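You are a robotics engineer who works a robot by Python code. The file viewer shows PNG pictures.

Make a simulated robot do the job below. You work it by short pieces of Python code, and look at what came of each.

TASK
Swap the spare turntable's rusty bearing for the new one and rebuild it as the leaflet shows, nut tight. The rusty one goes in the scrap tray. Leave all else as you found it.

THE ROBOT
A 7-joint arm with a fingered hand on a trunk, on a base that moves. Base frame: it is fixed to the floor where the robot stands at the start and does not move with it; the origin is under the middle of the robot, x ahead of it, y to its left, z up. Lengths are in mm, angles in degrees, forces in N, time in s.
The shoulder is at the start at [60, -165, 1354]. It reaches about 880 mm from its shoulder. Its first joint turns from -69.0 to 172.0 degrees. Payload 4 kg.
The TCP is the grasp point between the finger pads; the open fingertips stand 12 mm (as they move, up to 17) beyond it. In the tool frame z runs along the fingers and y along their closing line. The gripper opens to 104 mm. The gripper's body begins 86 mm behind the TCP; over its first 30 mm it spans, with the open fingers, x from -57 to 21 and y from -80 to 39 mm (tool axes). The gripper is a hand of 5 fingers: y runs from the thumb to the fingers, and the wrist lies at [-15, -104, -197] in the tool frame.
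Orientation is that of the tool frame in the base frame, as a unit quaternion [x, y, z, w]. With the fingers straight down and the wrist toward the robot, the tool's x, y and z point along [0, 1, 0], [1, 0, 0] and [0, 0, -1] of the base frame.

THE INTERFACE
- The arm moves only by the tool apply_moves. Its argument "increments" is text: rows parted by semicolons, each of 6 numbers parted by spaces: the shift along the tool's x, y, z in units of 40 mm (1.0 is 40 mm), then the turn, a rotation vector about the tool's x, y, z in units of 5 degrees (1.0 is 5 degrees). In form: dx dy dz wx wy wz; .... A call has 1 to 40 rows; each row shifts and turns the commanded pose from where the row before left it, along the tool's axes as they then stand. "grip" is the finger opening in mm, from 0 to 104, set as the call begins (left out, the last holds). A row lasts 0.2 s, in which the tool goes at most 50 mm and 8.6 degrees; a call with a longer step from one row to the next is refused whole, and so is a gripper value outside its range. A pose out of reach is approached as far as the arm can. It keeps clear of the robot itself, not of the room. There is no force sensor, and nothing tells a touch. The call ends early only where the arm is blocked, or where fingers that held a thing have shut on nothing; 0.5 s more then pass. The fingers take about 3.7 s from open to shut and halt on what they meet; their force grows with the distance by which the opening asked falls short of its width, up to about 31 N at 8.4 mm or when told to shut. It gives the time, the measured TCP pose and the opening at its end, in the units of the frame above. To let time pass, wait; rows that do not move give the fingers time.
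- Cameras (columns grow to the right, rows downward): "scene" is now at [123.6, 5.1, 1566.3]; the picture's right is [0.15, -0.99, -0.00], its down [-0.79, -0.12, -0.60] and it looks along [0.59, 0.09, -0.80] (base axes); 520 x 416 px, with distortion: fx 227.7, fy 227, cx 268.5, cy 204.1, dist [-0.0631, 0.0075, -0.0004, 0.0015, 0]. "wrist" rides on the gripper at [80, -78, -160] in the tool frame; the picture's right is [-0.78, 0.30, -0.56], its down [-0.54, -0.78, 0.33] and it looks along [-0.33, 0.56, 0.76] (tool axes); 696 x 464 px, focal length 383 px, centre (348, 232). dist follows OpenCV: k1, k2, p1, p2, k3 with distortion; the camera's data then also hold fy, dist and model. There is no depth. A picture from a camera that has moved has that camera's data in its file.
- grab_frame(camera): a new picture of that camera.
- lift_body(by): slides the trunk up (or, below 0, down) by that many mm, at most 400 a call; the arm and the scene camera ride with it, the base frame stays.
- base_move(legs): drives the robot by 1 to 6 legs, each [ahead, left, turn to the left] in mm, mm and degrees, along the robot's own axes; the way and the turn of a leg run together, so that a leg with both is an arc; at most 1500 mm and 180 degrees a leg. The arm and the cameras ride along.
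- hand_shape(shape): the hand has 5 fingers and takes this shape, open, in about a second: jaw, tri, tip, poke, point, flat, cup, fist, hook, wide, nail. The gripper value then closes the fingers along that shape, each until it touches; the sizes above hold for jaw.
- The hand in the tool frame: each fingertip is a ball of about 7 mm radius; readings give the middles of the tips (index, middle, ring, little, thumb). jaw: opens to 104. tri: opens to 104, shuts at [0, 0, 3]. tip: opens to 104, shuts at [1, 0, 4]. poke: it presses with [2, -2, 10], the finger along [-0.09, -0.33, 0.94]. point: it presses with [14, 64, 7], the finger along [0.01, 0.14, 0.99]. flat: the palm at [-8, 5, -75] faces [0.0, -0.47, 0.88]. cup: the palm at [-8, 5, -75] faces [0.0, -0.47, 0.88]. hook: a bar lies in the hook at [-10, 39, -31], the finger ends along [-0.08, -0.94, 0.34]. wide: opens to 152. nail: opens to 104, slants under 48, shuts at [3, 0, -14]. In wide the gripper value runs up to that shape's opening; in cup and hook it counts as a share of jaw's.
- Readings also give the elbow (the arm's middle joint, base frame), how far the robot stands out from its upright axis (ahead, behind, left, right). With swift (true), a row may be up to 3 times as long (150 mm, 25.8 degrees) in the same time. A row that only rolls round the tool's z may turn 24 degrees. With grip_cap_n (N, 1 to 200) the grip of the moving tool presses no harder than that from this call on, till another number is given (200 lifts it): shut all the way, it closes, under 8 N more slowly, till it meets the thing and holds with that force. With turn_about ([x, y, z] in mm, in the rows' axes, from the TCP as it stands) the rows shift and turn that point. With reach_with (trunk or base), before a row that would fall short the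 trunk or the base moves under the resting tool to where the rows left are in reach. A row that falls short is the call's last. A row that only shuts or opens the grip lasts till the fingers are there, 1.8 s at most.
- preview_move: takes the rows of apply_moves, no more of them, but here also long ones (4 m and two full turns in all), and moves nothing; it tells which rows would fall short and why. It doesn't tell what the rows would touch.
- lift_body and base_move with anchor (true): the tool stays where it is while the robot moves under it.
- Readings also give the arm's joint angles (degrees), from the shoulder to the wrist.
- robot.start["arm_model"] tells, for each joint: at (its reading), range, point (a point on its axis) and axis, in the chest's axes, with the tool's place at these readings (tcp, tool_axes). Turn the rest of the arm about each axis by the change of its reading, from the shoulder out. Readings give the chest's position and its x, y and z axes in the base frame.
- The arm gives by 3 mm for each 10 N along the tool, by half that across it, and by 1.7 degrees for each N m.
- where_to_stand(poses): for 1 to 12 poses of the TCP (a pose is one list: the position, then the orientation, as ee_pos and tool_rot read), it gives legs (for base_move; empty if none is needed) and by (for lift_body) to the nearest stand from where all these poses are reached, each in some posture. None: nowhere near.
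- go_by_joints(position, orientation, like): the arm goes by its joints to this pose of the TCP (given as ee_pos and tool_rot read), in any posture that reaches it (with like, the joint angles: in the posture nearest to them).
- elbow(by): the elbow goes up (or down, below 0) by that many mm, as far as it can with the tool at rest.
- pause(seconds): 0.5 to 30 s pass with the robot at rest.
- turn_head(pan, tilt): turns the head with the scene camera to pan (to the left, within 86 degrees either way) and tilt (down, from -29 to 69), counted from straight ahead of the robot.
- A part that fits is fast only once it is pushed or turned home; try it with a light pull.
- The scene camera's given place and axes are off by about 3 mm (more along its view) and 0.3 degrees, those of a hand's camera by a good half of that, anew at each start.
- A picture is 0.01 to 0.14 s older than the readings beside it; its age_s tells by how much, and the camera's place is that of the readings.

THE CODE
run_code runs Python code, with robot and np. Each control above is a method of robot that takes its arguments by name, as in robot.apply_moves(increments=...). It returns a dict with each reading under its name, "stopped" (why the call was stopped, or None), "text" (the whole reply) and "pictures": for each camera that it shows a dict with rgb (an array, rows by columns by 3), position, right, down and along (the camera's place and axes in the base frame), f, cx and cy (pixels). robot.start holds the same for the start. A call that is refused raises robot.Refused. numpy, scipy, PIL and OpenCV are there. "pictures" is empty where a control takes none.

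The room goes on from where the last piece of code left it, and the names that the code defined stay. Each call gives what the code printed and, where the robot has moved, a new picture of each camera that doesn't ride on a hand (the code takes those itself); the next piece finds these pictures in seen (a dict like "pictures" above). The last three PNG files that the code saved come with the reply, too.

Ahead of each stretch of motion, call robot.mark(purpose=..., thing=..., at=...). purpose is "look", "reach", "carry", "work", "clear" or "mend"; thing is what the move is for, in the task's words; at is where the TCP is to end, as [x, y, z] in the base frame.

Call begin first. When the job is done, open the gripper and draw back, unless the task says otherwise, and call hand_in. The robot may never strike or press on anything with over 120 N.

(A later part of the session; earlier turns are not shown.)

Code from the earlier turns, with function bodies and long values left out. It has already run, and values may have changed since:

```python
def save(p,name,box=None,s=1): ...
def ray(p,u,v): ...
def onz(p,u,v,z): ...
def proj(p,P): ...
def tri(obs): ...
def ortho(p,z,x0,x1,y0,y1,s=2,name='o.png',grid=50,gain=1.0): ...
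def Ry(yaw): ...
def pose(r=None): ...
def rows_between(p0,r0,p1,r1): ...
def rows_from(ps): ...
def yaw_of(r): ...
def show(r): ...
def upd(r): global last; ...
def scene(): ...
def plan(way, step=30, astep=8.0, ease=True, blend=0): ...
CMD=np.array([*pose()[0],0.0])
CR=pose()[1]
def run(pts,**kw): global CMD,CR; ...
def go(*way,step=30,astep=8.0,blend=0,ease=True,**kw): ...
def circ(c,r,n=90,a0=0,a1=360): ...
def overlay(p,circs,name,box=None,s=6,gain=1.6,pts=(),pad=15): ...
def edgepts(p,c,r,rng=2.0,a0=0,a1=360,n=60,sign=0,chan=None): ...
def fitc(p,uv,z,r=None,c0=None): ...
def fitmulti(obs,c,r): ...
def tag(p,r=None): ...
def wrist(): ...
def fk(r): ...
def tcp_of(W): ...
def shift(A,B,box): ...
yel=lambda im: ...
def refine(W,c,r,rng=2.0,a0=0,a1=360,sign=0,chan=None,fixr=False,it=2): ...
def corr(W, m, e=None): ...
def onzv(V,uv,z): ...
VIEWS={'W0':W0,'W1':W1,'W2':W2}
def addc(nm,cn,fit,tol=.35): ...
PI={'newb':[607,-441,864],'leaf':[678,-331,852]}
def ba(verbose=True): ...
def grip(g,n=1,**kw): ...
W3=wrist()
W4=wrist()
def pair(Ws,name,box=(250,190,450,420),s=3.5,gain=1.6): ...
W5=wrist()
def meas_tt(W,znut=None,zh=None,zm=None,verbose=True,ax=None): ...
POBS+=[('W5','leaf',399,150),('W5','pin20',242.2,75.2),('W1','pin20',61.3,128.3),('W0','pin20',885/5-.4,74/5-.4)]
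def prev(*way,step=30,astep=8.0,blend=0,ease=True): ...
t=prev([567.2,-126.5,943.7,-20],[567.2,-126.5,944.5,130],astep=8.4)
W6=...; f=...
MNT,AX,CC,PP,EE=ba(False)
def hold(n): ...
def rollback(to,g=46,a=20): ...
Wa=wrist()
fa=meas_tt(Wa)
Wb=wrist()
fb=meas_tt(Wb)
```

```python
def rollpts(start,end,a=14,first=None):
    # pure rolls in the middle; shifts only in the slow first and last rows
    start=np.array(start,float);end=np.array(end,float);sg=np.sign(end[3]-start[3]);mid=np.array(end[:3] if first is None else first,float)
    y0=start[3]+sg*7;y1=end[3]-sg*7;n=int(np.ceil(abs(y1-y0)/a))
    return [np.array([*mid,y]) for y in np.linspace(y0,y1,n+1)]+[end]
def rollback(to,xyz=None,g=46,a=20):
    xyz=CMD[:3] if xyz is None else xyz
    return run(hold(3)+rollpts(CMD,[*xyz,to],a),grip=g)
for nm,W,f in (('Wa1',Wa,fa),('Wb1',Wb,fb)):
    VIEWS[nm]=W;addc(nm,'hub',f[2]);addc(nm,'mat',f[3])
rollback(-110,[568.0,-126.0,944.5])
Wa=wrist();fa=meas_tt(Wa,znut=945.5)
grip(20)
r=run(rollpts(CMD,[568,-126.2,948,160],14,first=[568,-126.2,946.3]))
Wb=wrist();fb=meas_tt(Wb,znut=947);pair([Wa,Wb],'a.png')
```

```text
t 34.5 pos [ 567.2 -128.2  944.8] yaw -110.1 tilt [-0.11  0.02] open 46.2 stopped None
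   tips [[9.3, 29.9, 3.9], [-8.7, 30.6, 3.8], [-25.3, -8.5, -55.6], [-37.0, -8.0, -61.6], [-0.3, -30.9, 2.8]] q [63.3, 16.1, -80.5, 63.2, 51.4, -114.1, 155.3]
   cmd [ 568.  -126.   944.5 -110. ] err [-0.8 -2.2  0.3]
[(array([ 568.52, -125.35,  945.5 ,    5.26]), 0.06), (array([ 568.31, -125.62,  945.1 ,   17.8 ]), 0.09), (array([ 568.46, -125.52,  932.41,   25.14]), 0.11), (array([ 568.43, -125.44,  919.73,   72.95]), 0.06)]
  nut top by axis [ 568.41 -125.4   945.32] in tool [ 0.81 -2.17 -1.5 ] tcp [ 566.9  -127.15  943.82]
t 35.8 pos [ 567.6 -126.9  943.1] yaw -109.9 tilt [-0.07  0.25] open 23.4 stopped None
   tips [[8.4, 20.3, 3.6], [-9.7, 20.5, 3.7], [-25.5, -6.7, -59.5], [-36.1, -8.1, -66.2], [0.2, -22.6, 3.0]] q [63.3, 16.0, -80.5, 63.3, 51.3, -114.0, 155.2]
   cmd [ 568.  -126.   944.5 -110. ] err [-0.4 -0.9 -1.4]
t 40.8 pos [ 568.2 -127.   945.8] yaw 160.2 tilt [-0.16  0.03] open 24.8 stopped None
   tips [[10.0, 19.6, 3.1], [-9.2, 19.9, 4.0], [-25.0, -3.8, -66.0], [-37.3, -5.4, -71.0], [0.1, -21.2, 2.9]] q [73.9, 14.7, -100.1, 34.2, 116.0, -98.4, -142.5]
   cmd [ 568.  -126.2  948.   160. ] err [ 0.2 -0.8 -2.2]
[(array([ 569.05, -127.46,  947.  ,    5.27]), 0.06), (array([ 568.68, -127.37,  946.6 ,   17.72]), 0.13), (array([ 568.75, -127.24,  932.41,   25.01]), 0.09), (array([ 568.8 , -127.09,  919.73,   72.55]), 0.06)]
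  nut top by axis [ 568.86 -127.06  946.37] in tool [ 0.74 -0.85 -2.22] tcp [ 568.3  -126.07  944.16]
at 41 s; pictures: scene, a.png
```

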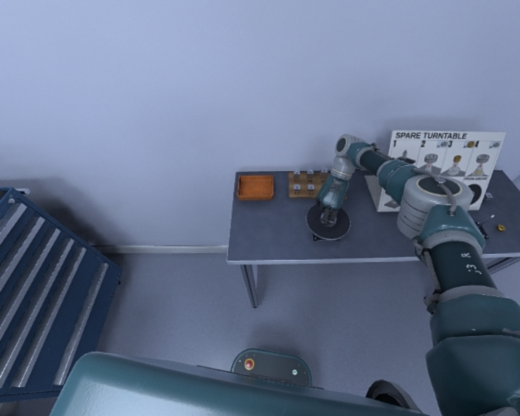

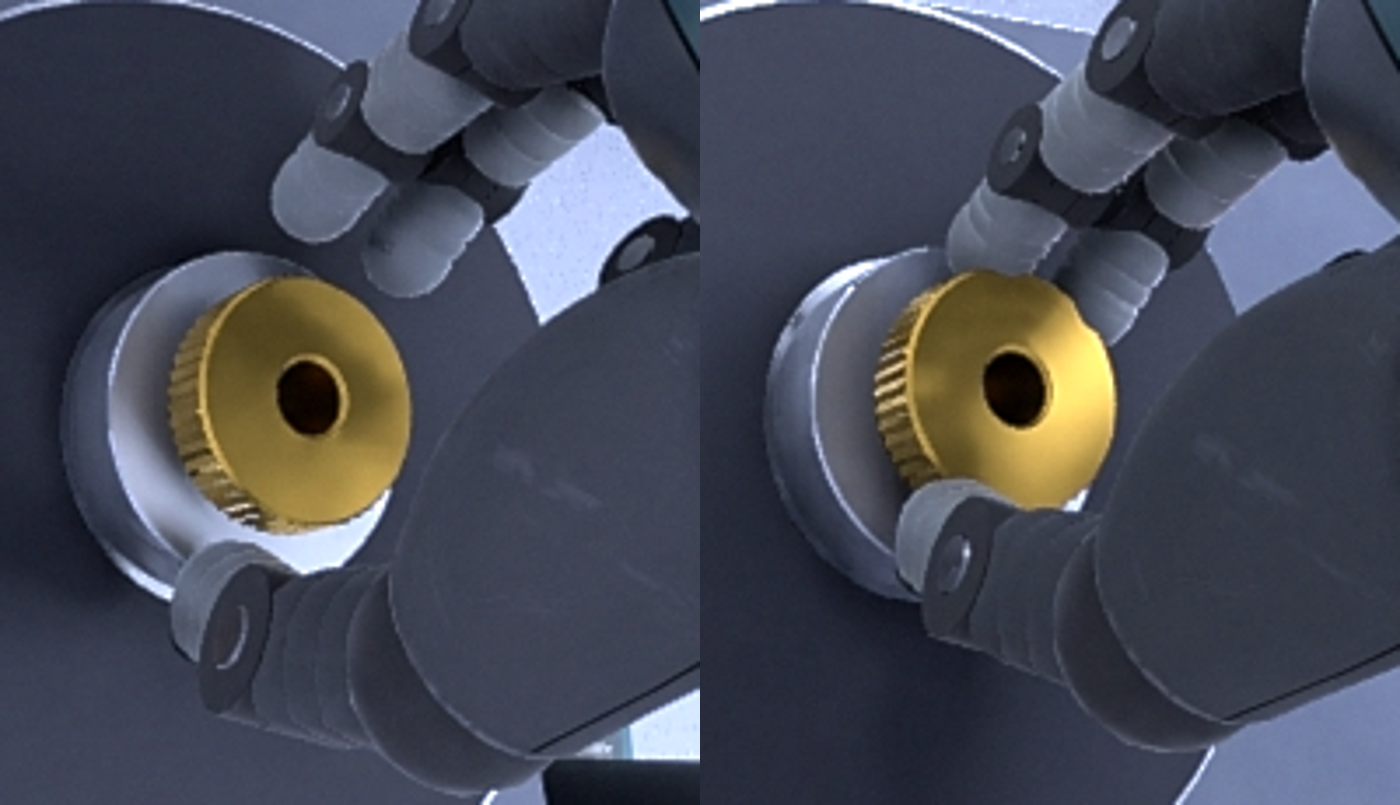

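```python
def keep(k):
    for nm,W,f in ((f'Wa{k}',Wa,fa),(f'Wb{k}',Wb,fb)):
        VIEWS[nm]=W;addc(nm,'hub',f[2]);addc(nm,'mat',f[3])
keep(2)
rollback(-110,[568.3,-125.3,946])
Wa=wrist();fa=meas_tt(Wa,znut=946.5)
grip(20)
r=run(rollpts(CMD,[568,-126.2,949.5,160],14,first=[568,-126.0,947.8]))
Wb=wrist();fb=meas_tt(Wb,znut=948.5);pair([Wa,Wb],'a.png')
```

```text
t 46.2 pos [ 567.4 -127.5  945. ] yaw -110.0 tilt [-0.15 -0.21] open 46.7 stopped None
   tips [[8.7, 29.8, 3.5], [-9.5, 30.2, 4.2], [-25.7, -7.4, -55.9], [-36.4, -7.7, -61.9], [0.0, -32.4, 3.0]] q [63.6, 15.9, -80.8, 62.8, 51.5, -114.2, 155.2]
   cmd [ 568.3 -125.3  946.  -110. ] err [-0.9 -2.2 -1. ]
[(array([ 567.75, -126.55,  946.5 ,    5.29]), 0.06), (array([ 567.54, -126.73,  946.1 ,   17.9 ]), 0.09), (array([ 567.83, -126.59,  932.41,   25.17]), 0.07), (array([ 567.82, -126.51,  919.73,   73.11]), 0.07)]
  nut top by axis [ 567.82 -126.51  946.62] in tool [-0.07 -1.65 -1.12] tcp [ 567.31 -128.09  945.51]
t 47.5 pos [ 568.1 -126.1  944.4] yaw -109.7 tilt [-0.13 -0.09] open 24.3 stopped None
   tips [[9.8, 20.1, 4.9], [-7.8, 21.0, 2.2], [-25.0, -6.2, -60.7], [-34.9, -7.4, -67.0], [-0.6, -21.2, 3.2]] q [63.6, 15.7, -80.9, 62.8, 51.4, -114.1, 154.9]
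   cmd [ 568.3 -125.3  946.  -110. ] err [-0.2 -0.8 -1.6]
t 52.7 pos [ 567.9 -127.   948.2] yaw 159.9 tilt [-0.07  0.09] open 25.6 stopped None
   tips [[8.6, 20.7, 3.5], [-8.2, 21.1, 4.6], [-25.6, -4.5, -64.6], [-36.8, -6.5, -69.5], [-0.8, -21.5, 3.2]] q [74.0, 15.2, -99.3, 35.2, 115.5, -98.3, -141.5]
   cmd [ 568.  -126.2  949.5  160. ] err [-0.1 -0.8 -1.3]
[(array([ 568.82, -126.47,  948.5 ,    5.32]), 0.11), (array([ 568.47, -126.27,  948.1 ,   17.85]), 0.13), (array([ 568.51, -126.  ,  932.41,   25.28]), 0.11), (array([ 568.6 , -126.04,  919.73,   73.16]), 0.06)]
  nut top by axis [ 568.62 -126.03  947.79] in tool [-0.49  0.21 -0.11] tcp [ 568.64 -126.56  947.68]
at 53 s; pictures: scene, a.png
```

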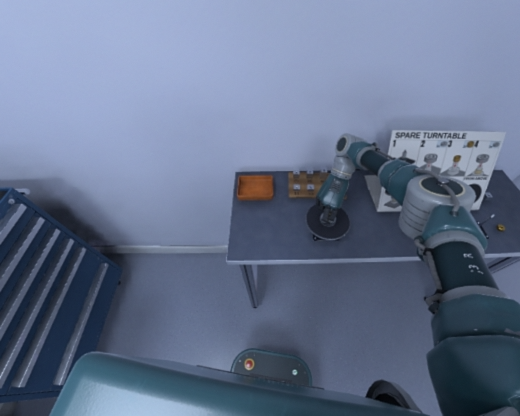

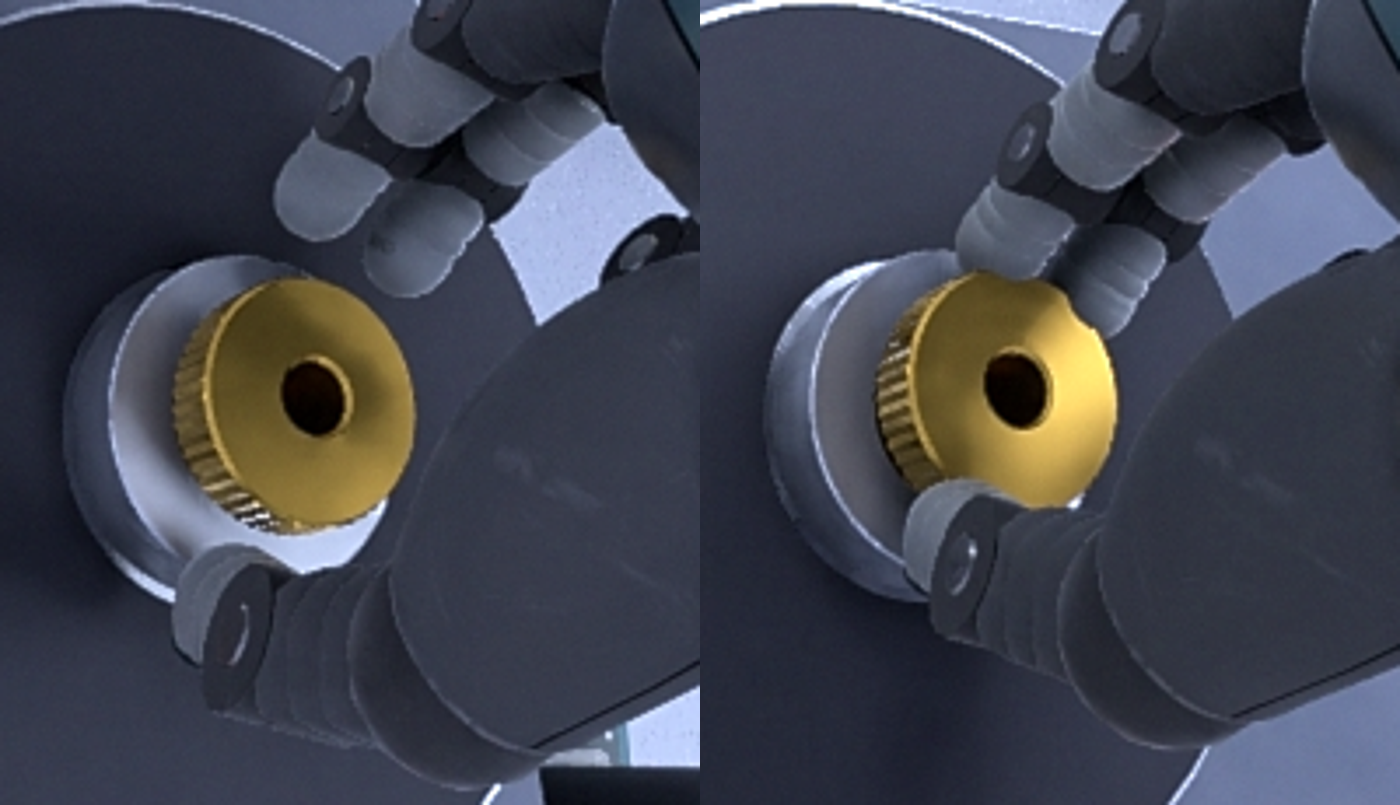

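```python
keep(3)
rollback(-110,[568.5,-125.0,946.8])
Wa=wrist();fa=meas_tt(Wa,znut=947.8)
grip(20)
r=run(rollpts(CMD,[568,-126.2,950.3,160],14,first=[568,-126.0,948.4]))
Wb=wrist();fb=meas_tt(Wb,znut=949.8);pair([Wa,Wb],'a.png')
```

```text
t 58.2 pos [ 568.4 -126.6  948. ] yaw -110.1 tilt [0.02 0.11] open 44.6 stopped None
   tips [[9.3, 29.7, 3.2], [-8.1, 29.2, 4.3], [-25.2, -6.9, -55.9], [-36.9, -8.9, -62.1], [-0.5, -31.3, 3.3]] q [64.3, 16.0, -81.9, 63.0, 52.8, -113.5, 155.7]
   cmd [ 568.5 -125.   946.8 -110. ] err [-0.1 -1.6  1.2]
[(array([ 568.18, -126.23,  947.8 ,    5.27]), 0.06), (array([ 567.96, -126.43,  947.4 ,   17.92]), 0.11), (array([ 568.2 , -126.33,  932.41,   25.18]), 0.07), (array([ 568.09, -126.23,  919.73,   73.25]), 0.06)]
  nut top by axis [ 568.11 -126.26  947.68] in tool [-0.79 -0.18 -0.01] tcp [ 568.79 -126.71  947.66]
t 59.3 pos [ 568.2 -124.6  947.6] yaw -109.8 tilt [0.15 0.21] open 26.2 stopped None
   tips [[8.0, 20.8, 3.8], [-9.7, 21.0, 3.0], [-25.2, -6.6, -59.9], [-34.9, -8.3, -65.5], [0.9, -20.6, 2.6]] q [64.3, 16.0, -82.0, 63.2, 52.7, -113.4, 155.6]
   cmd [ 568.5 -125.   946.8 -110. ] err [-0.3  0.4  0.8]
t 64.3 pos [ 569.3 -127.2  949.5] yaw 159.9 tilt [0.06 0.32] open 26.2 stopped None
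   tips [[8.5, 20.7, 3.6], [-8.6, 21.1, 4.0], [-24.9, -4.0, -65.8], [-37.0, -5.0, -69.8], [-1.0, -20.7, 3.1]] q [74.4, 15.2, -100.6, 35.0, 116.6, -98.0, -142.1]
   cmd [ 568.  -126.2  950.3  160. ] err [ 1.3 -1.  -0.8]
[(array([ 568.49, -126.78,  949.8 ,    5.3 ]), 0.08), (array([ 568.17, -126.67,  949.4 ,   17.76]), 0.07), (array([ 568.05, -126.35,  932.41,   25.12]), 0.06), (array([ 568.09, -126.17,  919.73,   72.93]), 0.07)]
  nut top by axis [ 568.19 -126.12  948.77] in tool [-0.52  0.52 -0.54] tcp [ 568.5  -126.78  948.23]
at 64 s; pictures: scene, a.png
```

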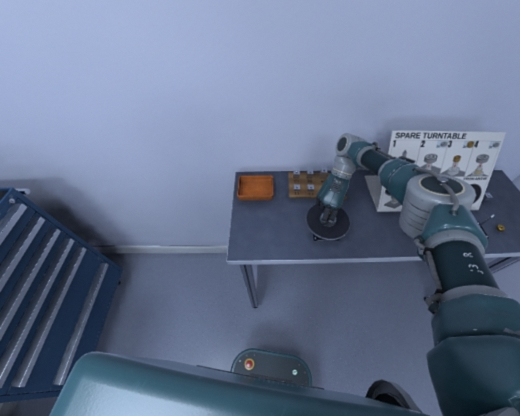

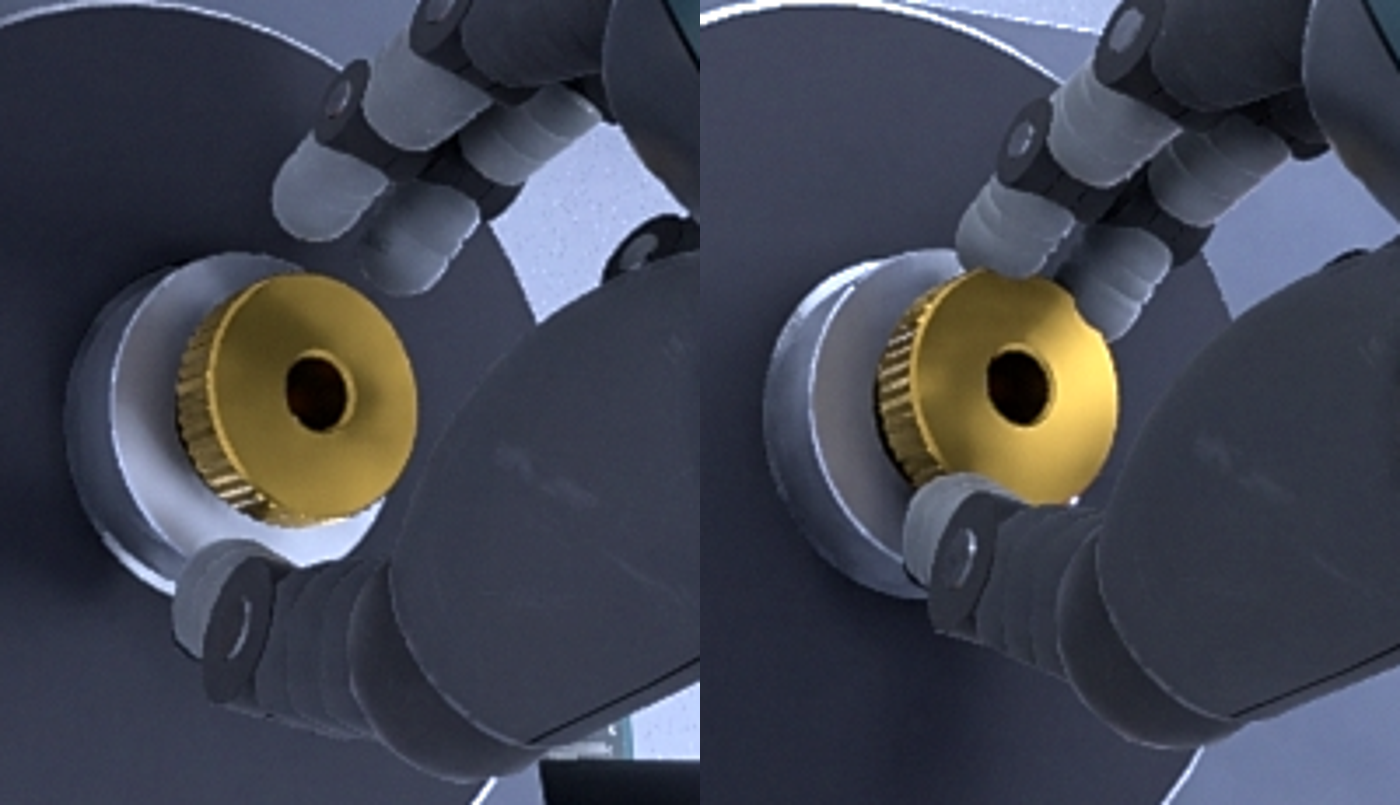

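```python
def nuttop(W,f):
    V=W['use'];a=f[0];pl=f[3]
    d=a[0][:3]-V['position'];e=pl[0][:2]-V['position'][:2];k=(e@d[:2])/(d[:2]@d[:2]);return (V['position']+k*d)[2]
keep(4);zn=nuttop(Wb,fb);turned=1320
for k in range(5,7):
    rollback(-110,[568.5,-125.2,zn-1.5])
    Wa=wrist();fa=meas_tt(Wa,znut=zn);za=nuttop(Wa,fa)
    grip(20)
    r=run(rollpts(CMD,[568,-126.2,zn+2.5,160],14,first=[568,-126.0,zn+.3]));turned+=270
    Wb=wrist();fb=meas_tt(Wb,znut=zn+2);pair([Wa,Wb],'a.png');keep(k)
    z2=nuttop(Wb,fb);print('rise',z2-zn,'turned',turned);d=z2-zn;zn=z2
    if abs(d-1.125)>.45 or r['stopped']: break
```

```text
t 69.7 pos [ 568.3 -126.9  946.9] yaw -110.3 tilt [-0.11  0.02] open 46.6 stopped None
   tips [[8.3, 30.3, 3.2], [-9.1, 29.7, 3.5], [-25.7, -6.9, -55.6], [-36.2, -7.6, -61.1], [0.1, -31.8, 3.4]] q [63.3, 15.7, -79.9, 62.8, 50.9, -114.5, 155.0]
   cmd [ 568.5  -125.2   947.27 -110.  ] err [-0.2  -1.7  -0.37]
[(array([ 567.31, -125.26,  948.77,    5.21]), 0.07), (array([ 567.23, -125.47,  948.37,   17.93]), 0.09), (array([ 567.58, -125.37,  932.41,   25.15]), 0.06), (array([ 567.45, -125.26,  919.73,   73.22]), 0.06)]
  nut top by axis [ 567.43 -125.2   948.95] in tool [-0.62 -0.12 -1.92] tcp [ 567.96 -125.54  947.03]
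t 71.0 pos [ 568.5 -126.8  946.5] yaw -109.9 tilt [0. 0.] open 23.2 stopped None
   tips [[8.7, 19.8, 4.1], [-10.8, 20.0, 4.4], [-25.1, -7.6, -60.6], [-35.1, -8.0, -66.4], [0.0, -21.8, 3.4]] q [63.3, 15.8, -79.9, 62.9, 50.8, -114.5, 154.8]
   cmd [ 568.5  -125.2   947.27 -110.  ] err [ 0.   -1.6  -0.77]
t 76.6 pos [ 568.2 -127.   949.8] yaw 159.9 tilt [-0.25 -0.04] open 25.2 stopped None
   tips [[8.7, 19.8, 4.1], [-10.5, 19.7, 3.9], [-25.4, -5.2, -66.0], [-37.6, -6.4, -71.0], [-0.9, -22.5, 2.6]] q [74.1, 15.4, -98.9, 35.4, 115.1, -98.8, -141.1]
   cmd [ 568.   -126.2   951.27  160.  ] err [ 0.2  -0.8  -1.47]
[(array([ 567.99, -125.03,  950.77,    5.35]), 0.08), (array([ 567.74, -124.9 ,  950.37,   18.08]), 0.09), (array([ 568.72, -126.64,  932.41,   24.87]), 0.14), (array([ 568.77, -126.27,  919.73,   72.85]), 0.07)]
  nut top by axis [ 568.6  -126.35  952.84] in tool [-0.31 -0.62 -2.71] tcp [ 567.89 -126.43  950.13]
rise 4.067442830717141 turned 1590
at 77 s; pictures: scene, a.png
```

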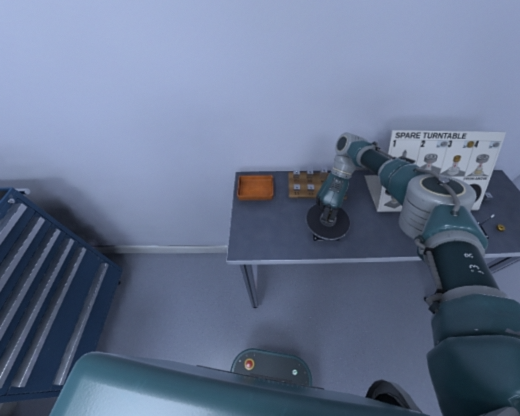

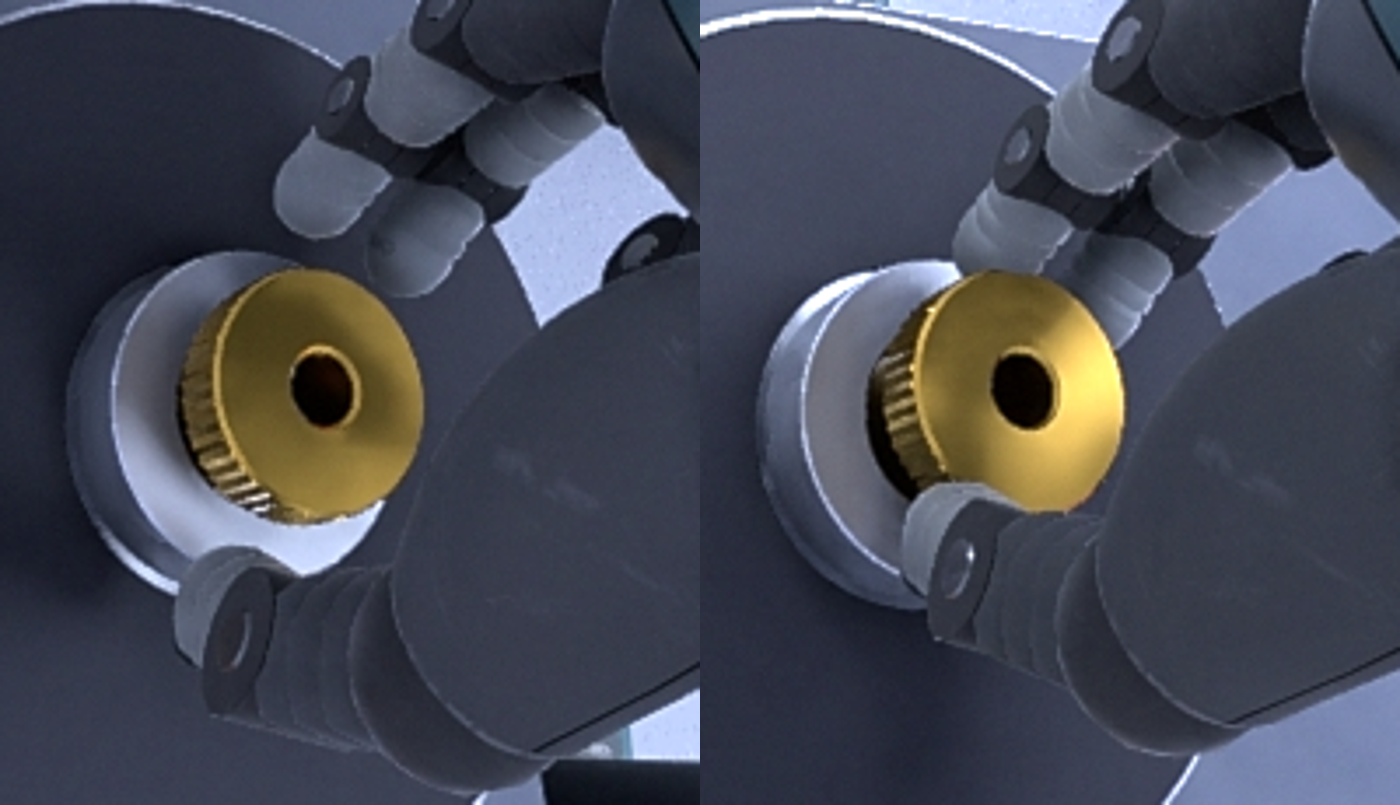

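```python
robot.mark(purpose='carry',thing='nut',at=[560,-265,882])
x,y,z,_=CMD
r=go([x,y,z+45,160],step=12)
Wn=wrist();save(Wn,'w.png',(200,180,480,464),4)
S=scene();save(S,'s.png',(280,160,380,260),9)
```

```text
t 78.1 pos [ 568.2 -126.7  995.2] yaw 159.6 tilt [-0.35 -0.1 ] open 25.3 stopped None
   tips [[8.7, 19.8, 4.1], [-10.5, 19.7, 3.9], [-25.4, -5.2, -66.0], [-37.6, -6.4, -71.0], [-0.9, -22.5, 2.6]] q [77.8, 19.0, -96.6, 43.0, 115.3, -101.3, -135.9]
   cmd [ 568.   -126.2   996.27  160.  ] err [ 0.2  -0.5  -1.07]
at 78 s; pictures: scene, w.png, s.png
```

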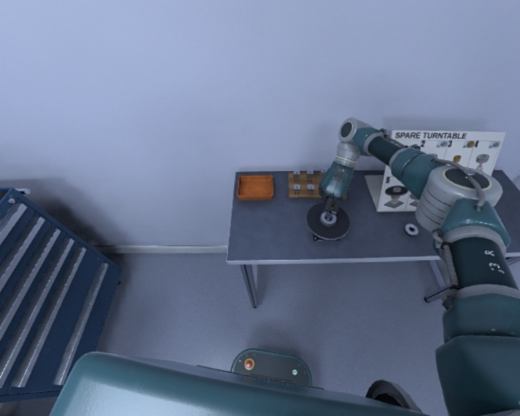

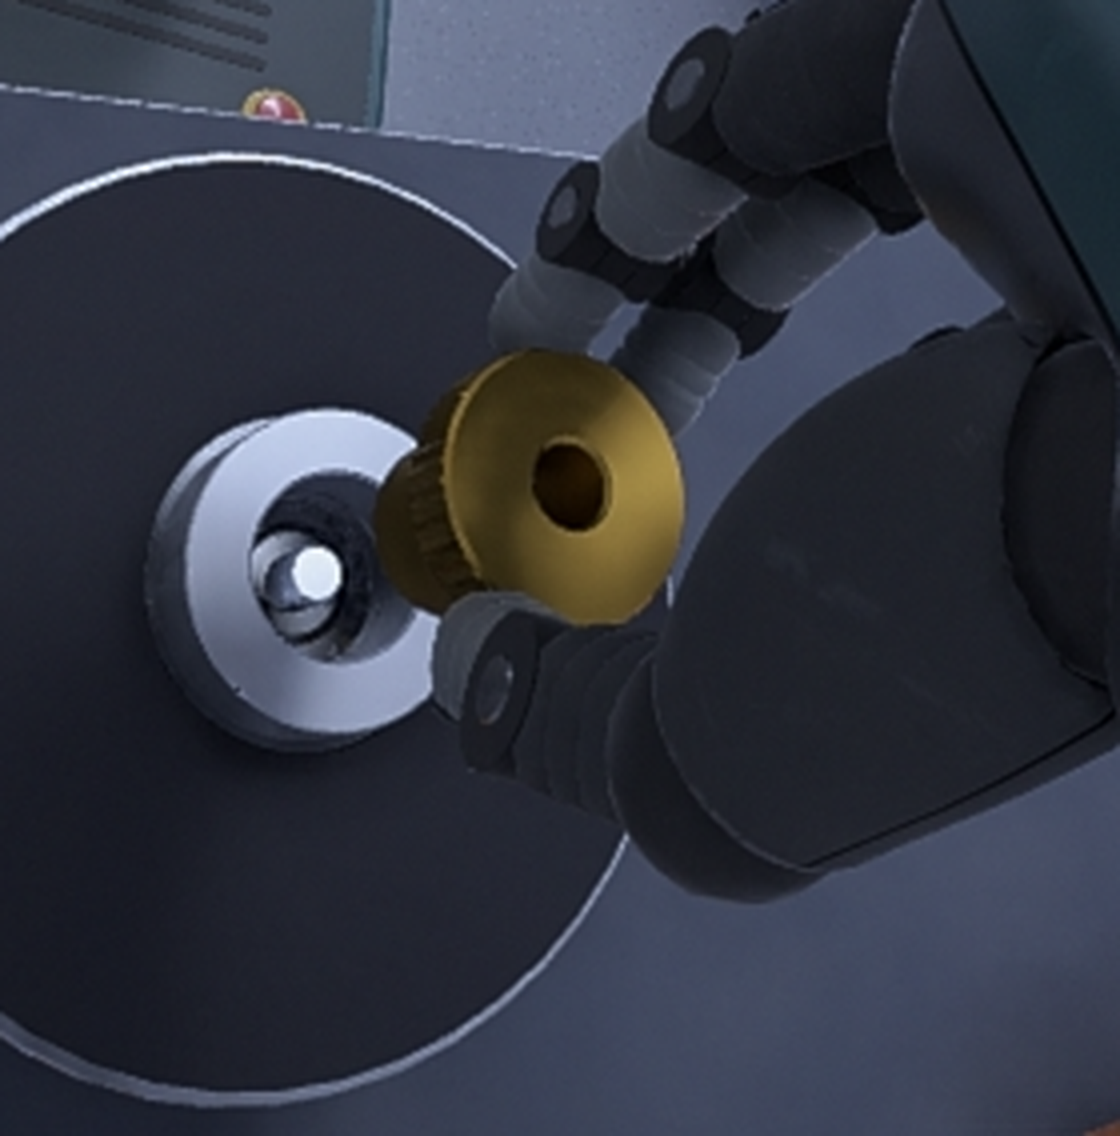

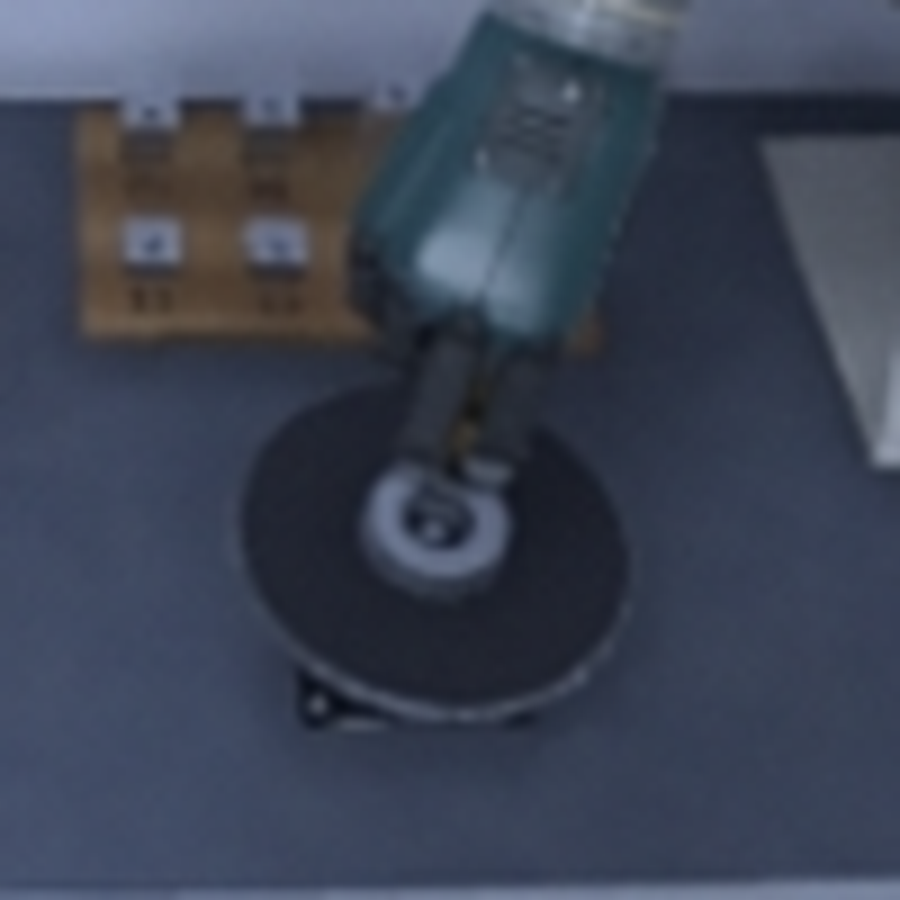

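```python
MNT,AX,CC,PP,EE=ba(False);print(MNT,AX,CC,PP)
V=corr(Wn,MNT)
def centre_on_axis(V,c,ax):
    d=np.array(c[:3])-V['position'];e=np.array(ax[:2])-V['position'][:2];k=(e@d[:2])/(d[:2]@d[:2]);return V['position']+k*d,c[3]*k
pl=refine(V,[*AX,CC['mat'][0]],73.1,4,sign=1,it=3);print(pl[:2])
h=refine(V,[*pl[0][:2],CC['hub'][0]],25.1,1.2,sign=-1);hi=refine(V,[*pl[0][:2],CC['hub'][0]],14,1.5,sign=1);print(h[:2],hi[:2])
tp=onz(V,200+317/4-.4,180+572/4-.4,925);tipf=refine(V,tp,4,1.2,sign=-1);print('tip',centre_on_axis(V,tipf[0],pl[0]))
zt=V['t'][2]+2.7
n_=refine(V,[*V['t'][:2],zt],5.3,2.5,sign=1,it=3);n2=refine(V,[*n_[0][:2],zt-.3],17.8,.8,sign=-1,chan=yel);print(n_[:2],n2[:2],V['t'])
c=n_[0]
overlay(V,[c,n2[0],[*c[:2],zt-10,18],[*c[:2],zt-30,12.5],[*c[:2],zt-32,12]],'a.png',s=10,gain=2.2,pad=8)
# table front edge
def plane_line(V,uvs,z): return np.array([onz(V,u,v,z) for u,v in uvs])
for z in (848,851,854):
    print(z)
    for n,uvs in (('W0',[(0,207/1.5),(570/1.5,447/1.5)]),('W2',[(349,0),(361,180)]),('W6',[(0,248.5),(431,102)])):
        P=plane_line(corr(VIEWS[n],MNT,EE[n]),uvs,z);k=np.polyfit(P[:,1],P[:,0],1);print('  ',n,np.polyval(k,-250),k[0])
```

```text
[-2.07 -0.06  0.01  0.1   0.27  0.16] [ 568.34 -126.12] {'hole': array([943.55,   5.31]), 'hub': array([932.32,  25.15]), 'mat': array([919.67,  73.06]), 'nut': array([943.3 ,  17.76])} {'newb': array([ 605.5 , -441.71,  865.07]), 'leaf': array([ 678.  , -331.84,  854.14]), 'pin20': array([ 758.59, -179.22,  866.28])}
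(array([ 569.15, -125.95,  919.67,   72.99]), np.float64(0.06073009723094458))
(array([ 569.05, -125.77,  932.32,   25.  ]), np.float64(0.09666752260270961)) (array([ 568.95, -125.65,  932.32,   14.94]), np.float64(0.07212653793890134))
tip (array([ 568.95, -126.04,  924.13]), np.float64(4.198118337033278))
(array([ 569.92, -125.4 ,  998.81,    5.39]), np.float64(0.10938127699063216)) (array([ 569.64, -125.43,  998.51,   17.75]), np.float64(0.0793206291384081)) [ 569.32 -125.46  996.11]
848
   W0 474.2774526984182 -0.16137633738592014
   W2 472.2099999805673 -0.15939131239504237
   W6 471.35977247593837 -0.16037794124061389
851
   W0 472.8610367328751 -0.1613763373859197
   W2 474.5088888225176 -0.15939131239504326
   W6 472.4009768025005 -0.1603779412406144
854
   W0 471.44462076733106 -0.16137633738591994
   W2 476.8077776644683 -0.15939131239504303
   W6 473.4421811290617 -0.16037794124061355
at 78 s; pictures: a.png
```

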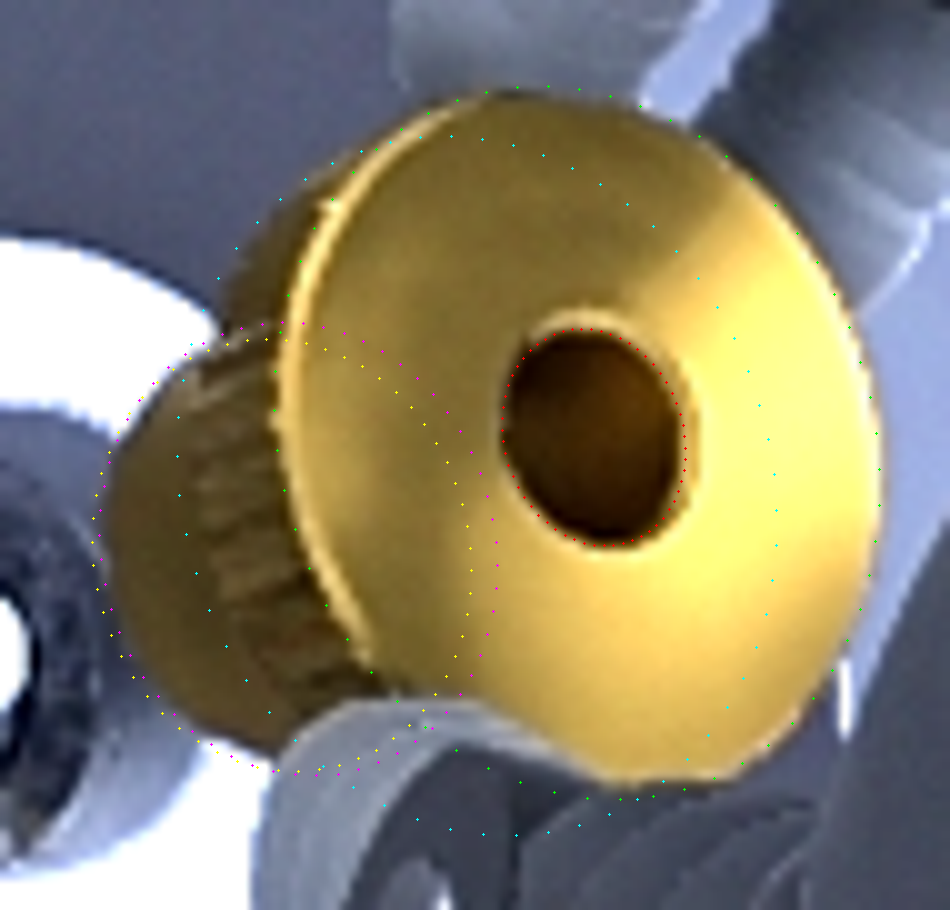

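```python
way=([560,-262,985,20],[560,-262,892,10])
t=prev(*way,step=25,astep=8.4,blend=30)
if 'every row' in t:
    r=go(*way,step=25,astep=8.4,blend=30)
    W=wrist();save(W,'w.png',None,2);W7=W
```

```text
every row is in reach
t 83.3 pos [ 560.5 -265.7  892. ] yaw 9.8 tilt [-0.01  0.16] open 24.8 stopped None
   tips [[8.7, 19.8, 4.1], [-8.9, 20.6, 5.1], [-25.4, -5.2, -66.0], [-37.6, -6.4, -71.0], [0.0, -22.9, 2.7]] q [66.2, 58.3, -103.7, 90.5, 37.6, -28.3, 57.3]
   cmd [ 560. -262.  892.   10.] err [ 0.5 -3.7  0. ]
at 83 s; pictures: scene, w.png
```

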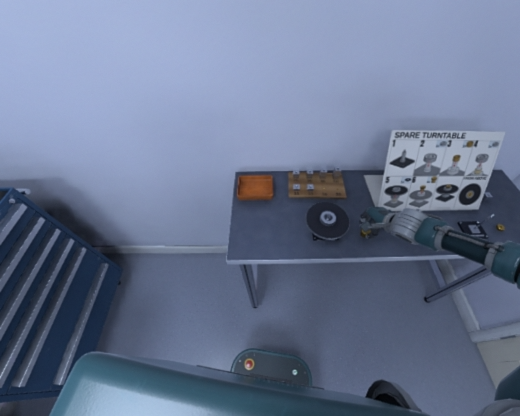

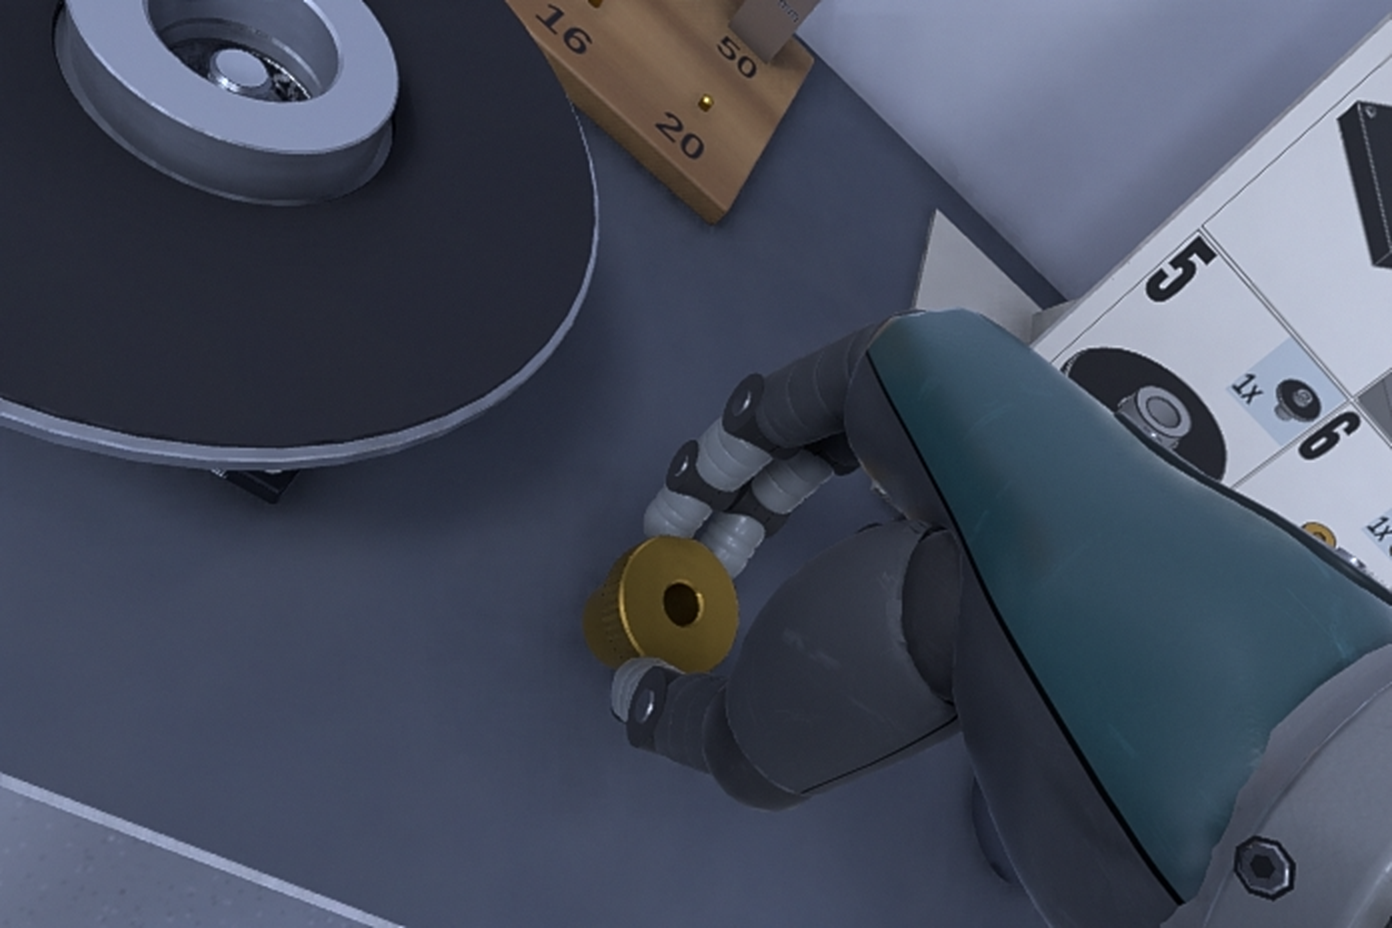

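```python
r=go([560,-262,877.5,10],step=5)
W8=wrist();pair([W7,W8],'a.png');print(tcp_of(W8)[0])
```

```text
t 84.3 pos [ 559.8 -264.   879.3] yaw 9.8 tilt [0.06 0.25] open 24.9 stopped None
   tips [[9.2, 19.3, 4.1], [-8.0, 19.3, 4.2], [-25.4, -5.2, -66.0], [-37.6, -6.4, -71.0], [0.0, -22.9, 2.7]] q [64.4, 56.9, -103.0, 88.5, 36.2, -27.3, 58.1]
   cmd [ 560.  -262.   877.5   10. ] err [-0.2 -2.   1.8]
[ 562.34 -263.52  879.09]
at 84 s; pictures: scene, a.png
```

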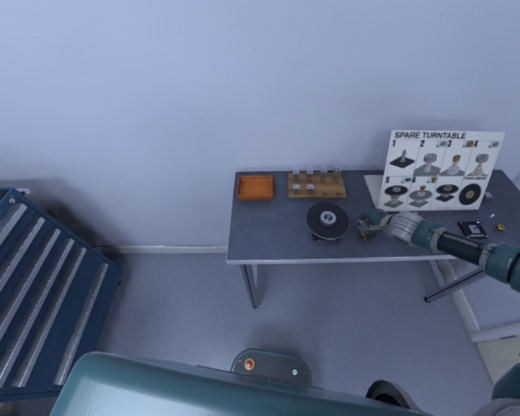

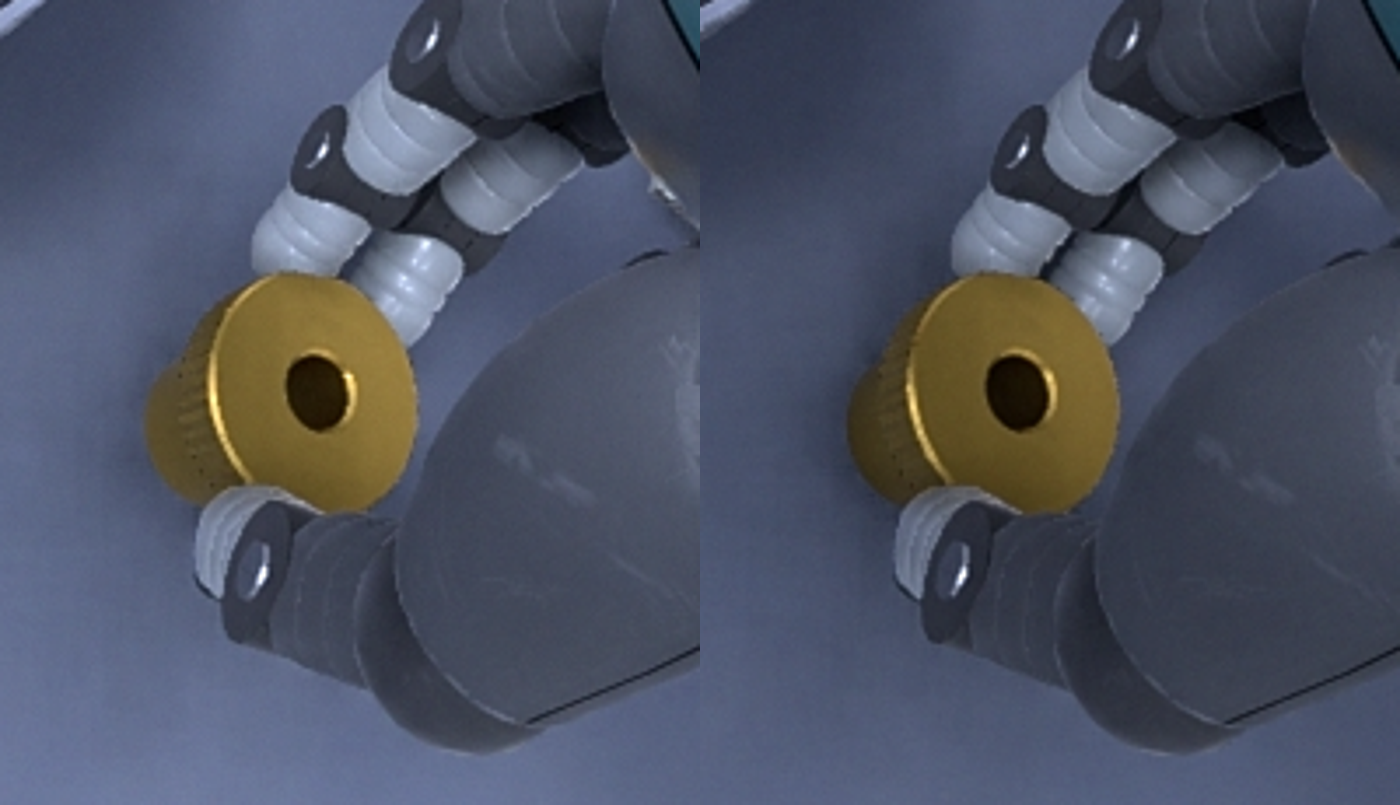

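```python
robot.mark(purpose='clear',thing='nut',at=[560,-262,905])
grip(46)
W9=wrist();pair([W8,W9],'a.png')
V=corr(W9,MNT);n_=refine(V,[*V['t'][:2],882],5.3,3,sign=1,it=3);print(n_[:2],V['t']);NUT=n_[0].copy()
robot.mark(purpose='reach',thing='platter',at=[*AX,933])
r=go([560,-262,965,10],[AX[0],AX[1]+1.5,965,10],[AX[0],AX[1]+1.5,950,10],step=28,blend=35,grip=68)
W10=wrist();save(W10,'w.png',None,2)
def meas_pl(W,dz=0,c=None):
    V=corr(W,MNT);W['use']=V;c=AX if c is None else c
    pl=refine(V,[*c[:2],CC['mat'][0]+dz],73.1,4,sign=1,it=3)
    h=refine(V,[*pl[0][:2],CC['hub'][0]+dz],25.1,1.5,sign=-1);hi=refine(V,[*h[0][:2],CC['hub'][0]+dz],15,1.2,sign=0)
    print([(x[0],round(float(x[1]),2)) for x in (pl,h,hi)],'\n tcp',V['t'],'hub-tcp',h[0][:3]-V['t'])
    return pl,h,hi
f=meas_pl(W10)
```

```text
t 86.0 pos [ 561.  -264.   876.4] yaw 9.8 tilt [-0.01  0.16] open 44.6 stopped None
   tips [[8.9, 30.0, 4.3], [-8.4, 29.8, 4.2], [-24.2, -7.3, -56.0], [-37.4, -7.9, -62.9], [0.2, -30.4, 3.4]] q [64.3, 56.8, -103.0, 88.2, 36.2, -27.1, 58.2]
   cmd [ 560.  -262.   877.5   10. ] err [ 1.  -2.  -1.1]
(array([ 561.34, -263.26,  882.  ,    5.27]), np.float64(0.05238699754963072)) [ 562.78 -264.01  877.27]
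t 88.3 pos [ 570.4 -126.1  952.2] yaw 9.7 tilt [-0.1   0.24] open 68.4 stopped None
   tips [[8.2, 40.8, 3.8], [-8.6, 40.3, 5.0], [-24.5, -8.0, -55.3], [-35.5, -9.1, -62.0], [-0.4, -42.1, 3.3]] q [71.6, 46.6, -101.1, 100.1, 35.3, -48.4, 68.4]
   cmd [ 568.34 -124.62  950.     10.  ] err [ 2.06 -1.48  2.2 ]
[(array([ 568.57, -126.95,  919.67,   73.11]), 0.06), (array([ 568.51, -126.85,  932.32,   25.11]), 0.04), (array([ 568.29, -126.73,  932.32,   14.44]), 0.04)] 
 tcp [ 570.73 -127.52  951.55] hub-tcp [ -2.23   0.66 -19.23]
at 88 s; pictures: scene, a.png, w.png
```

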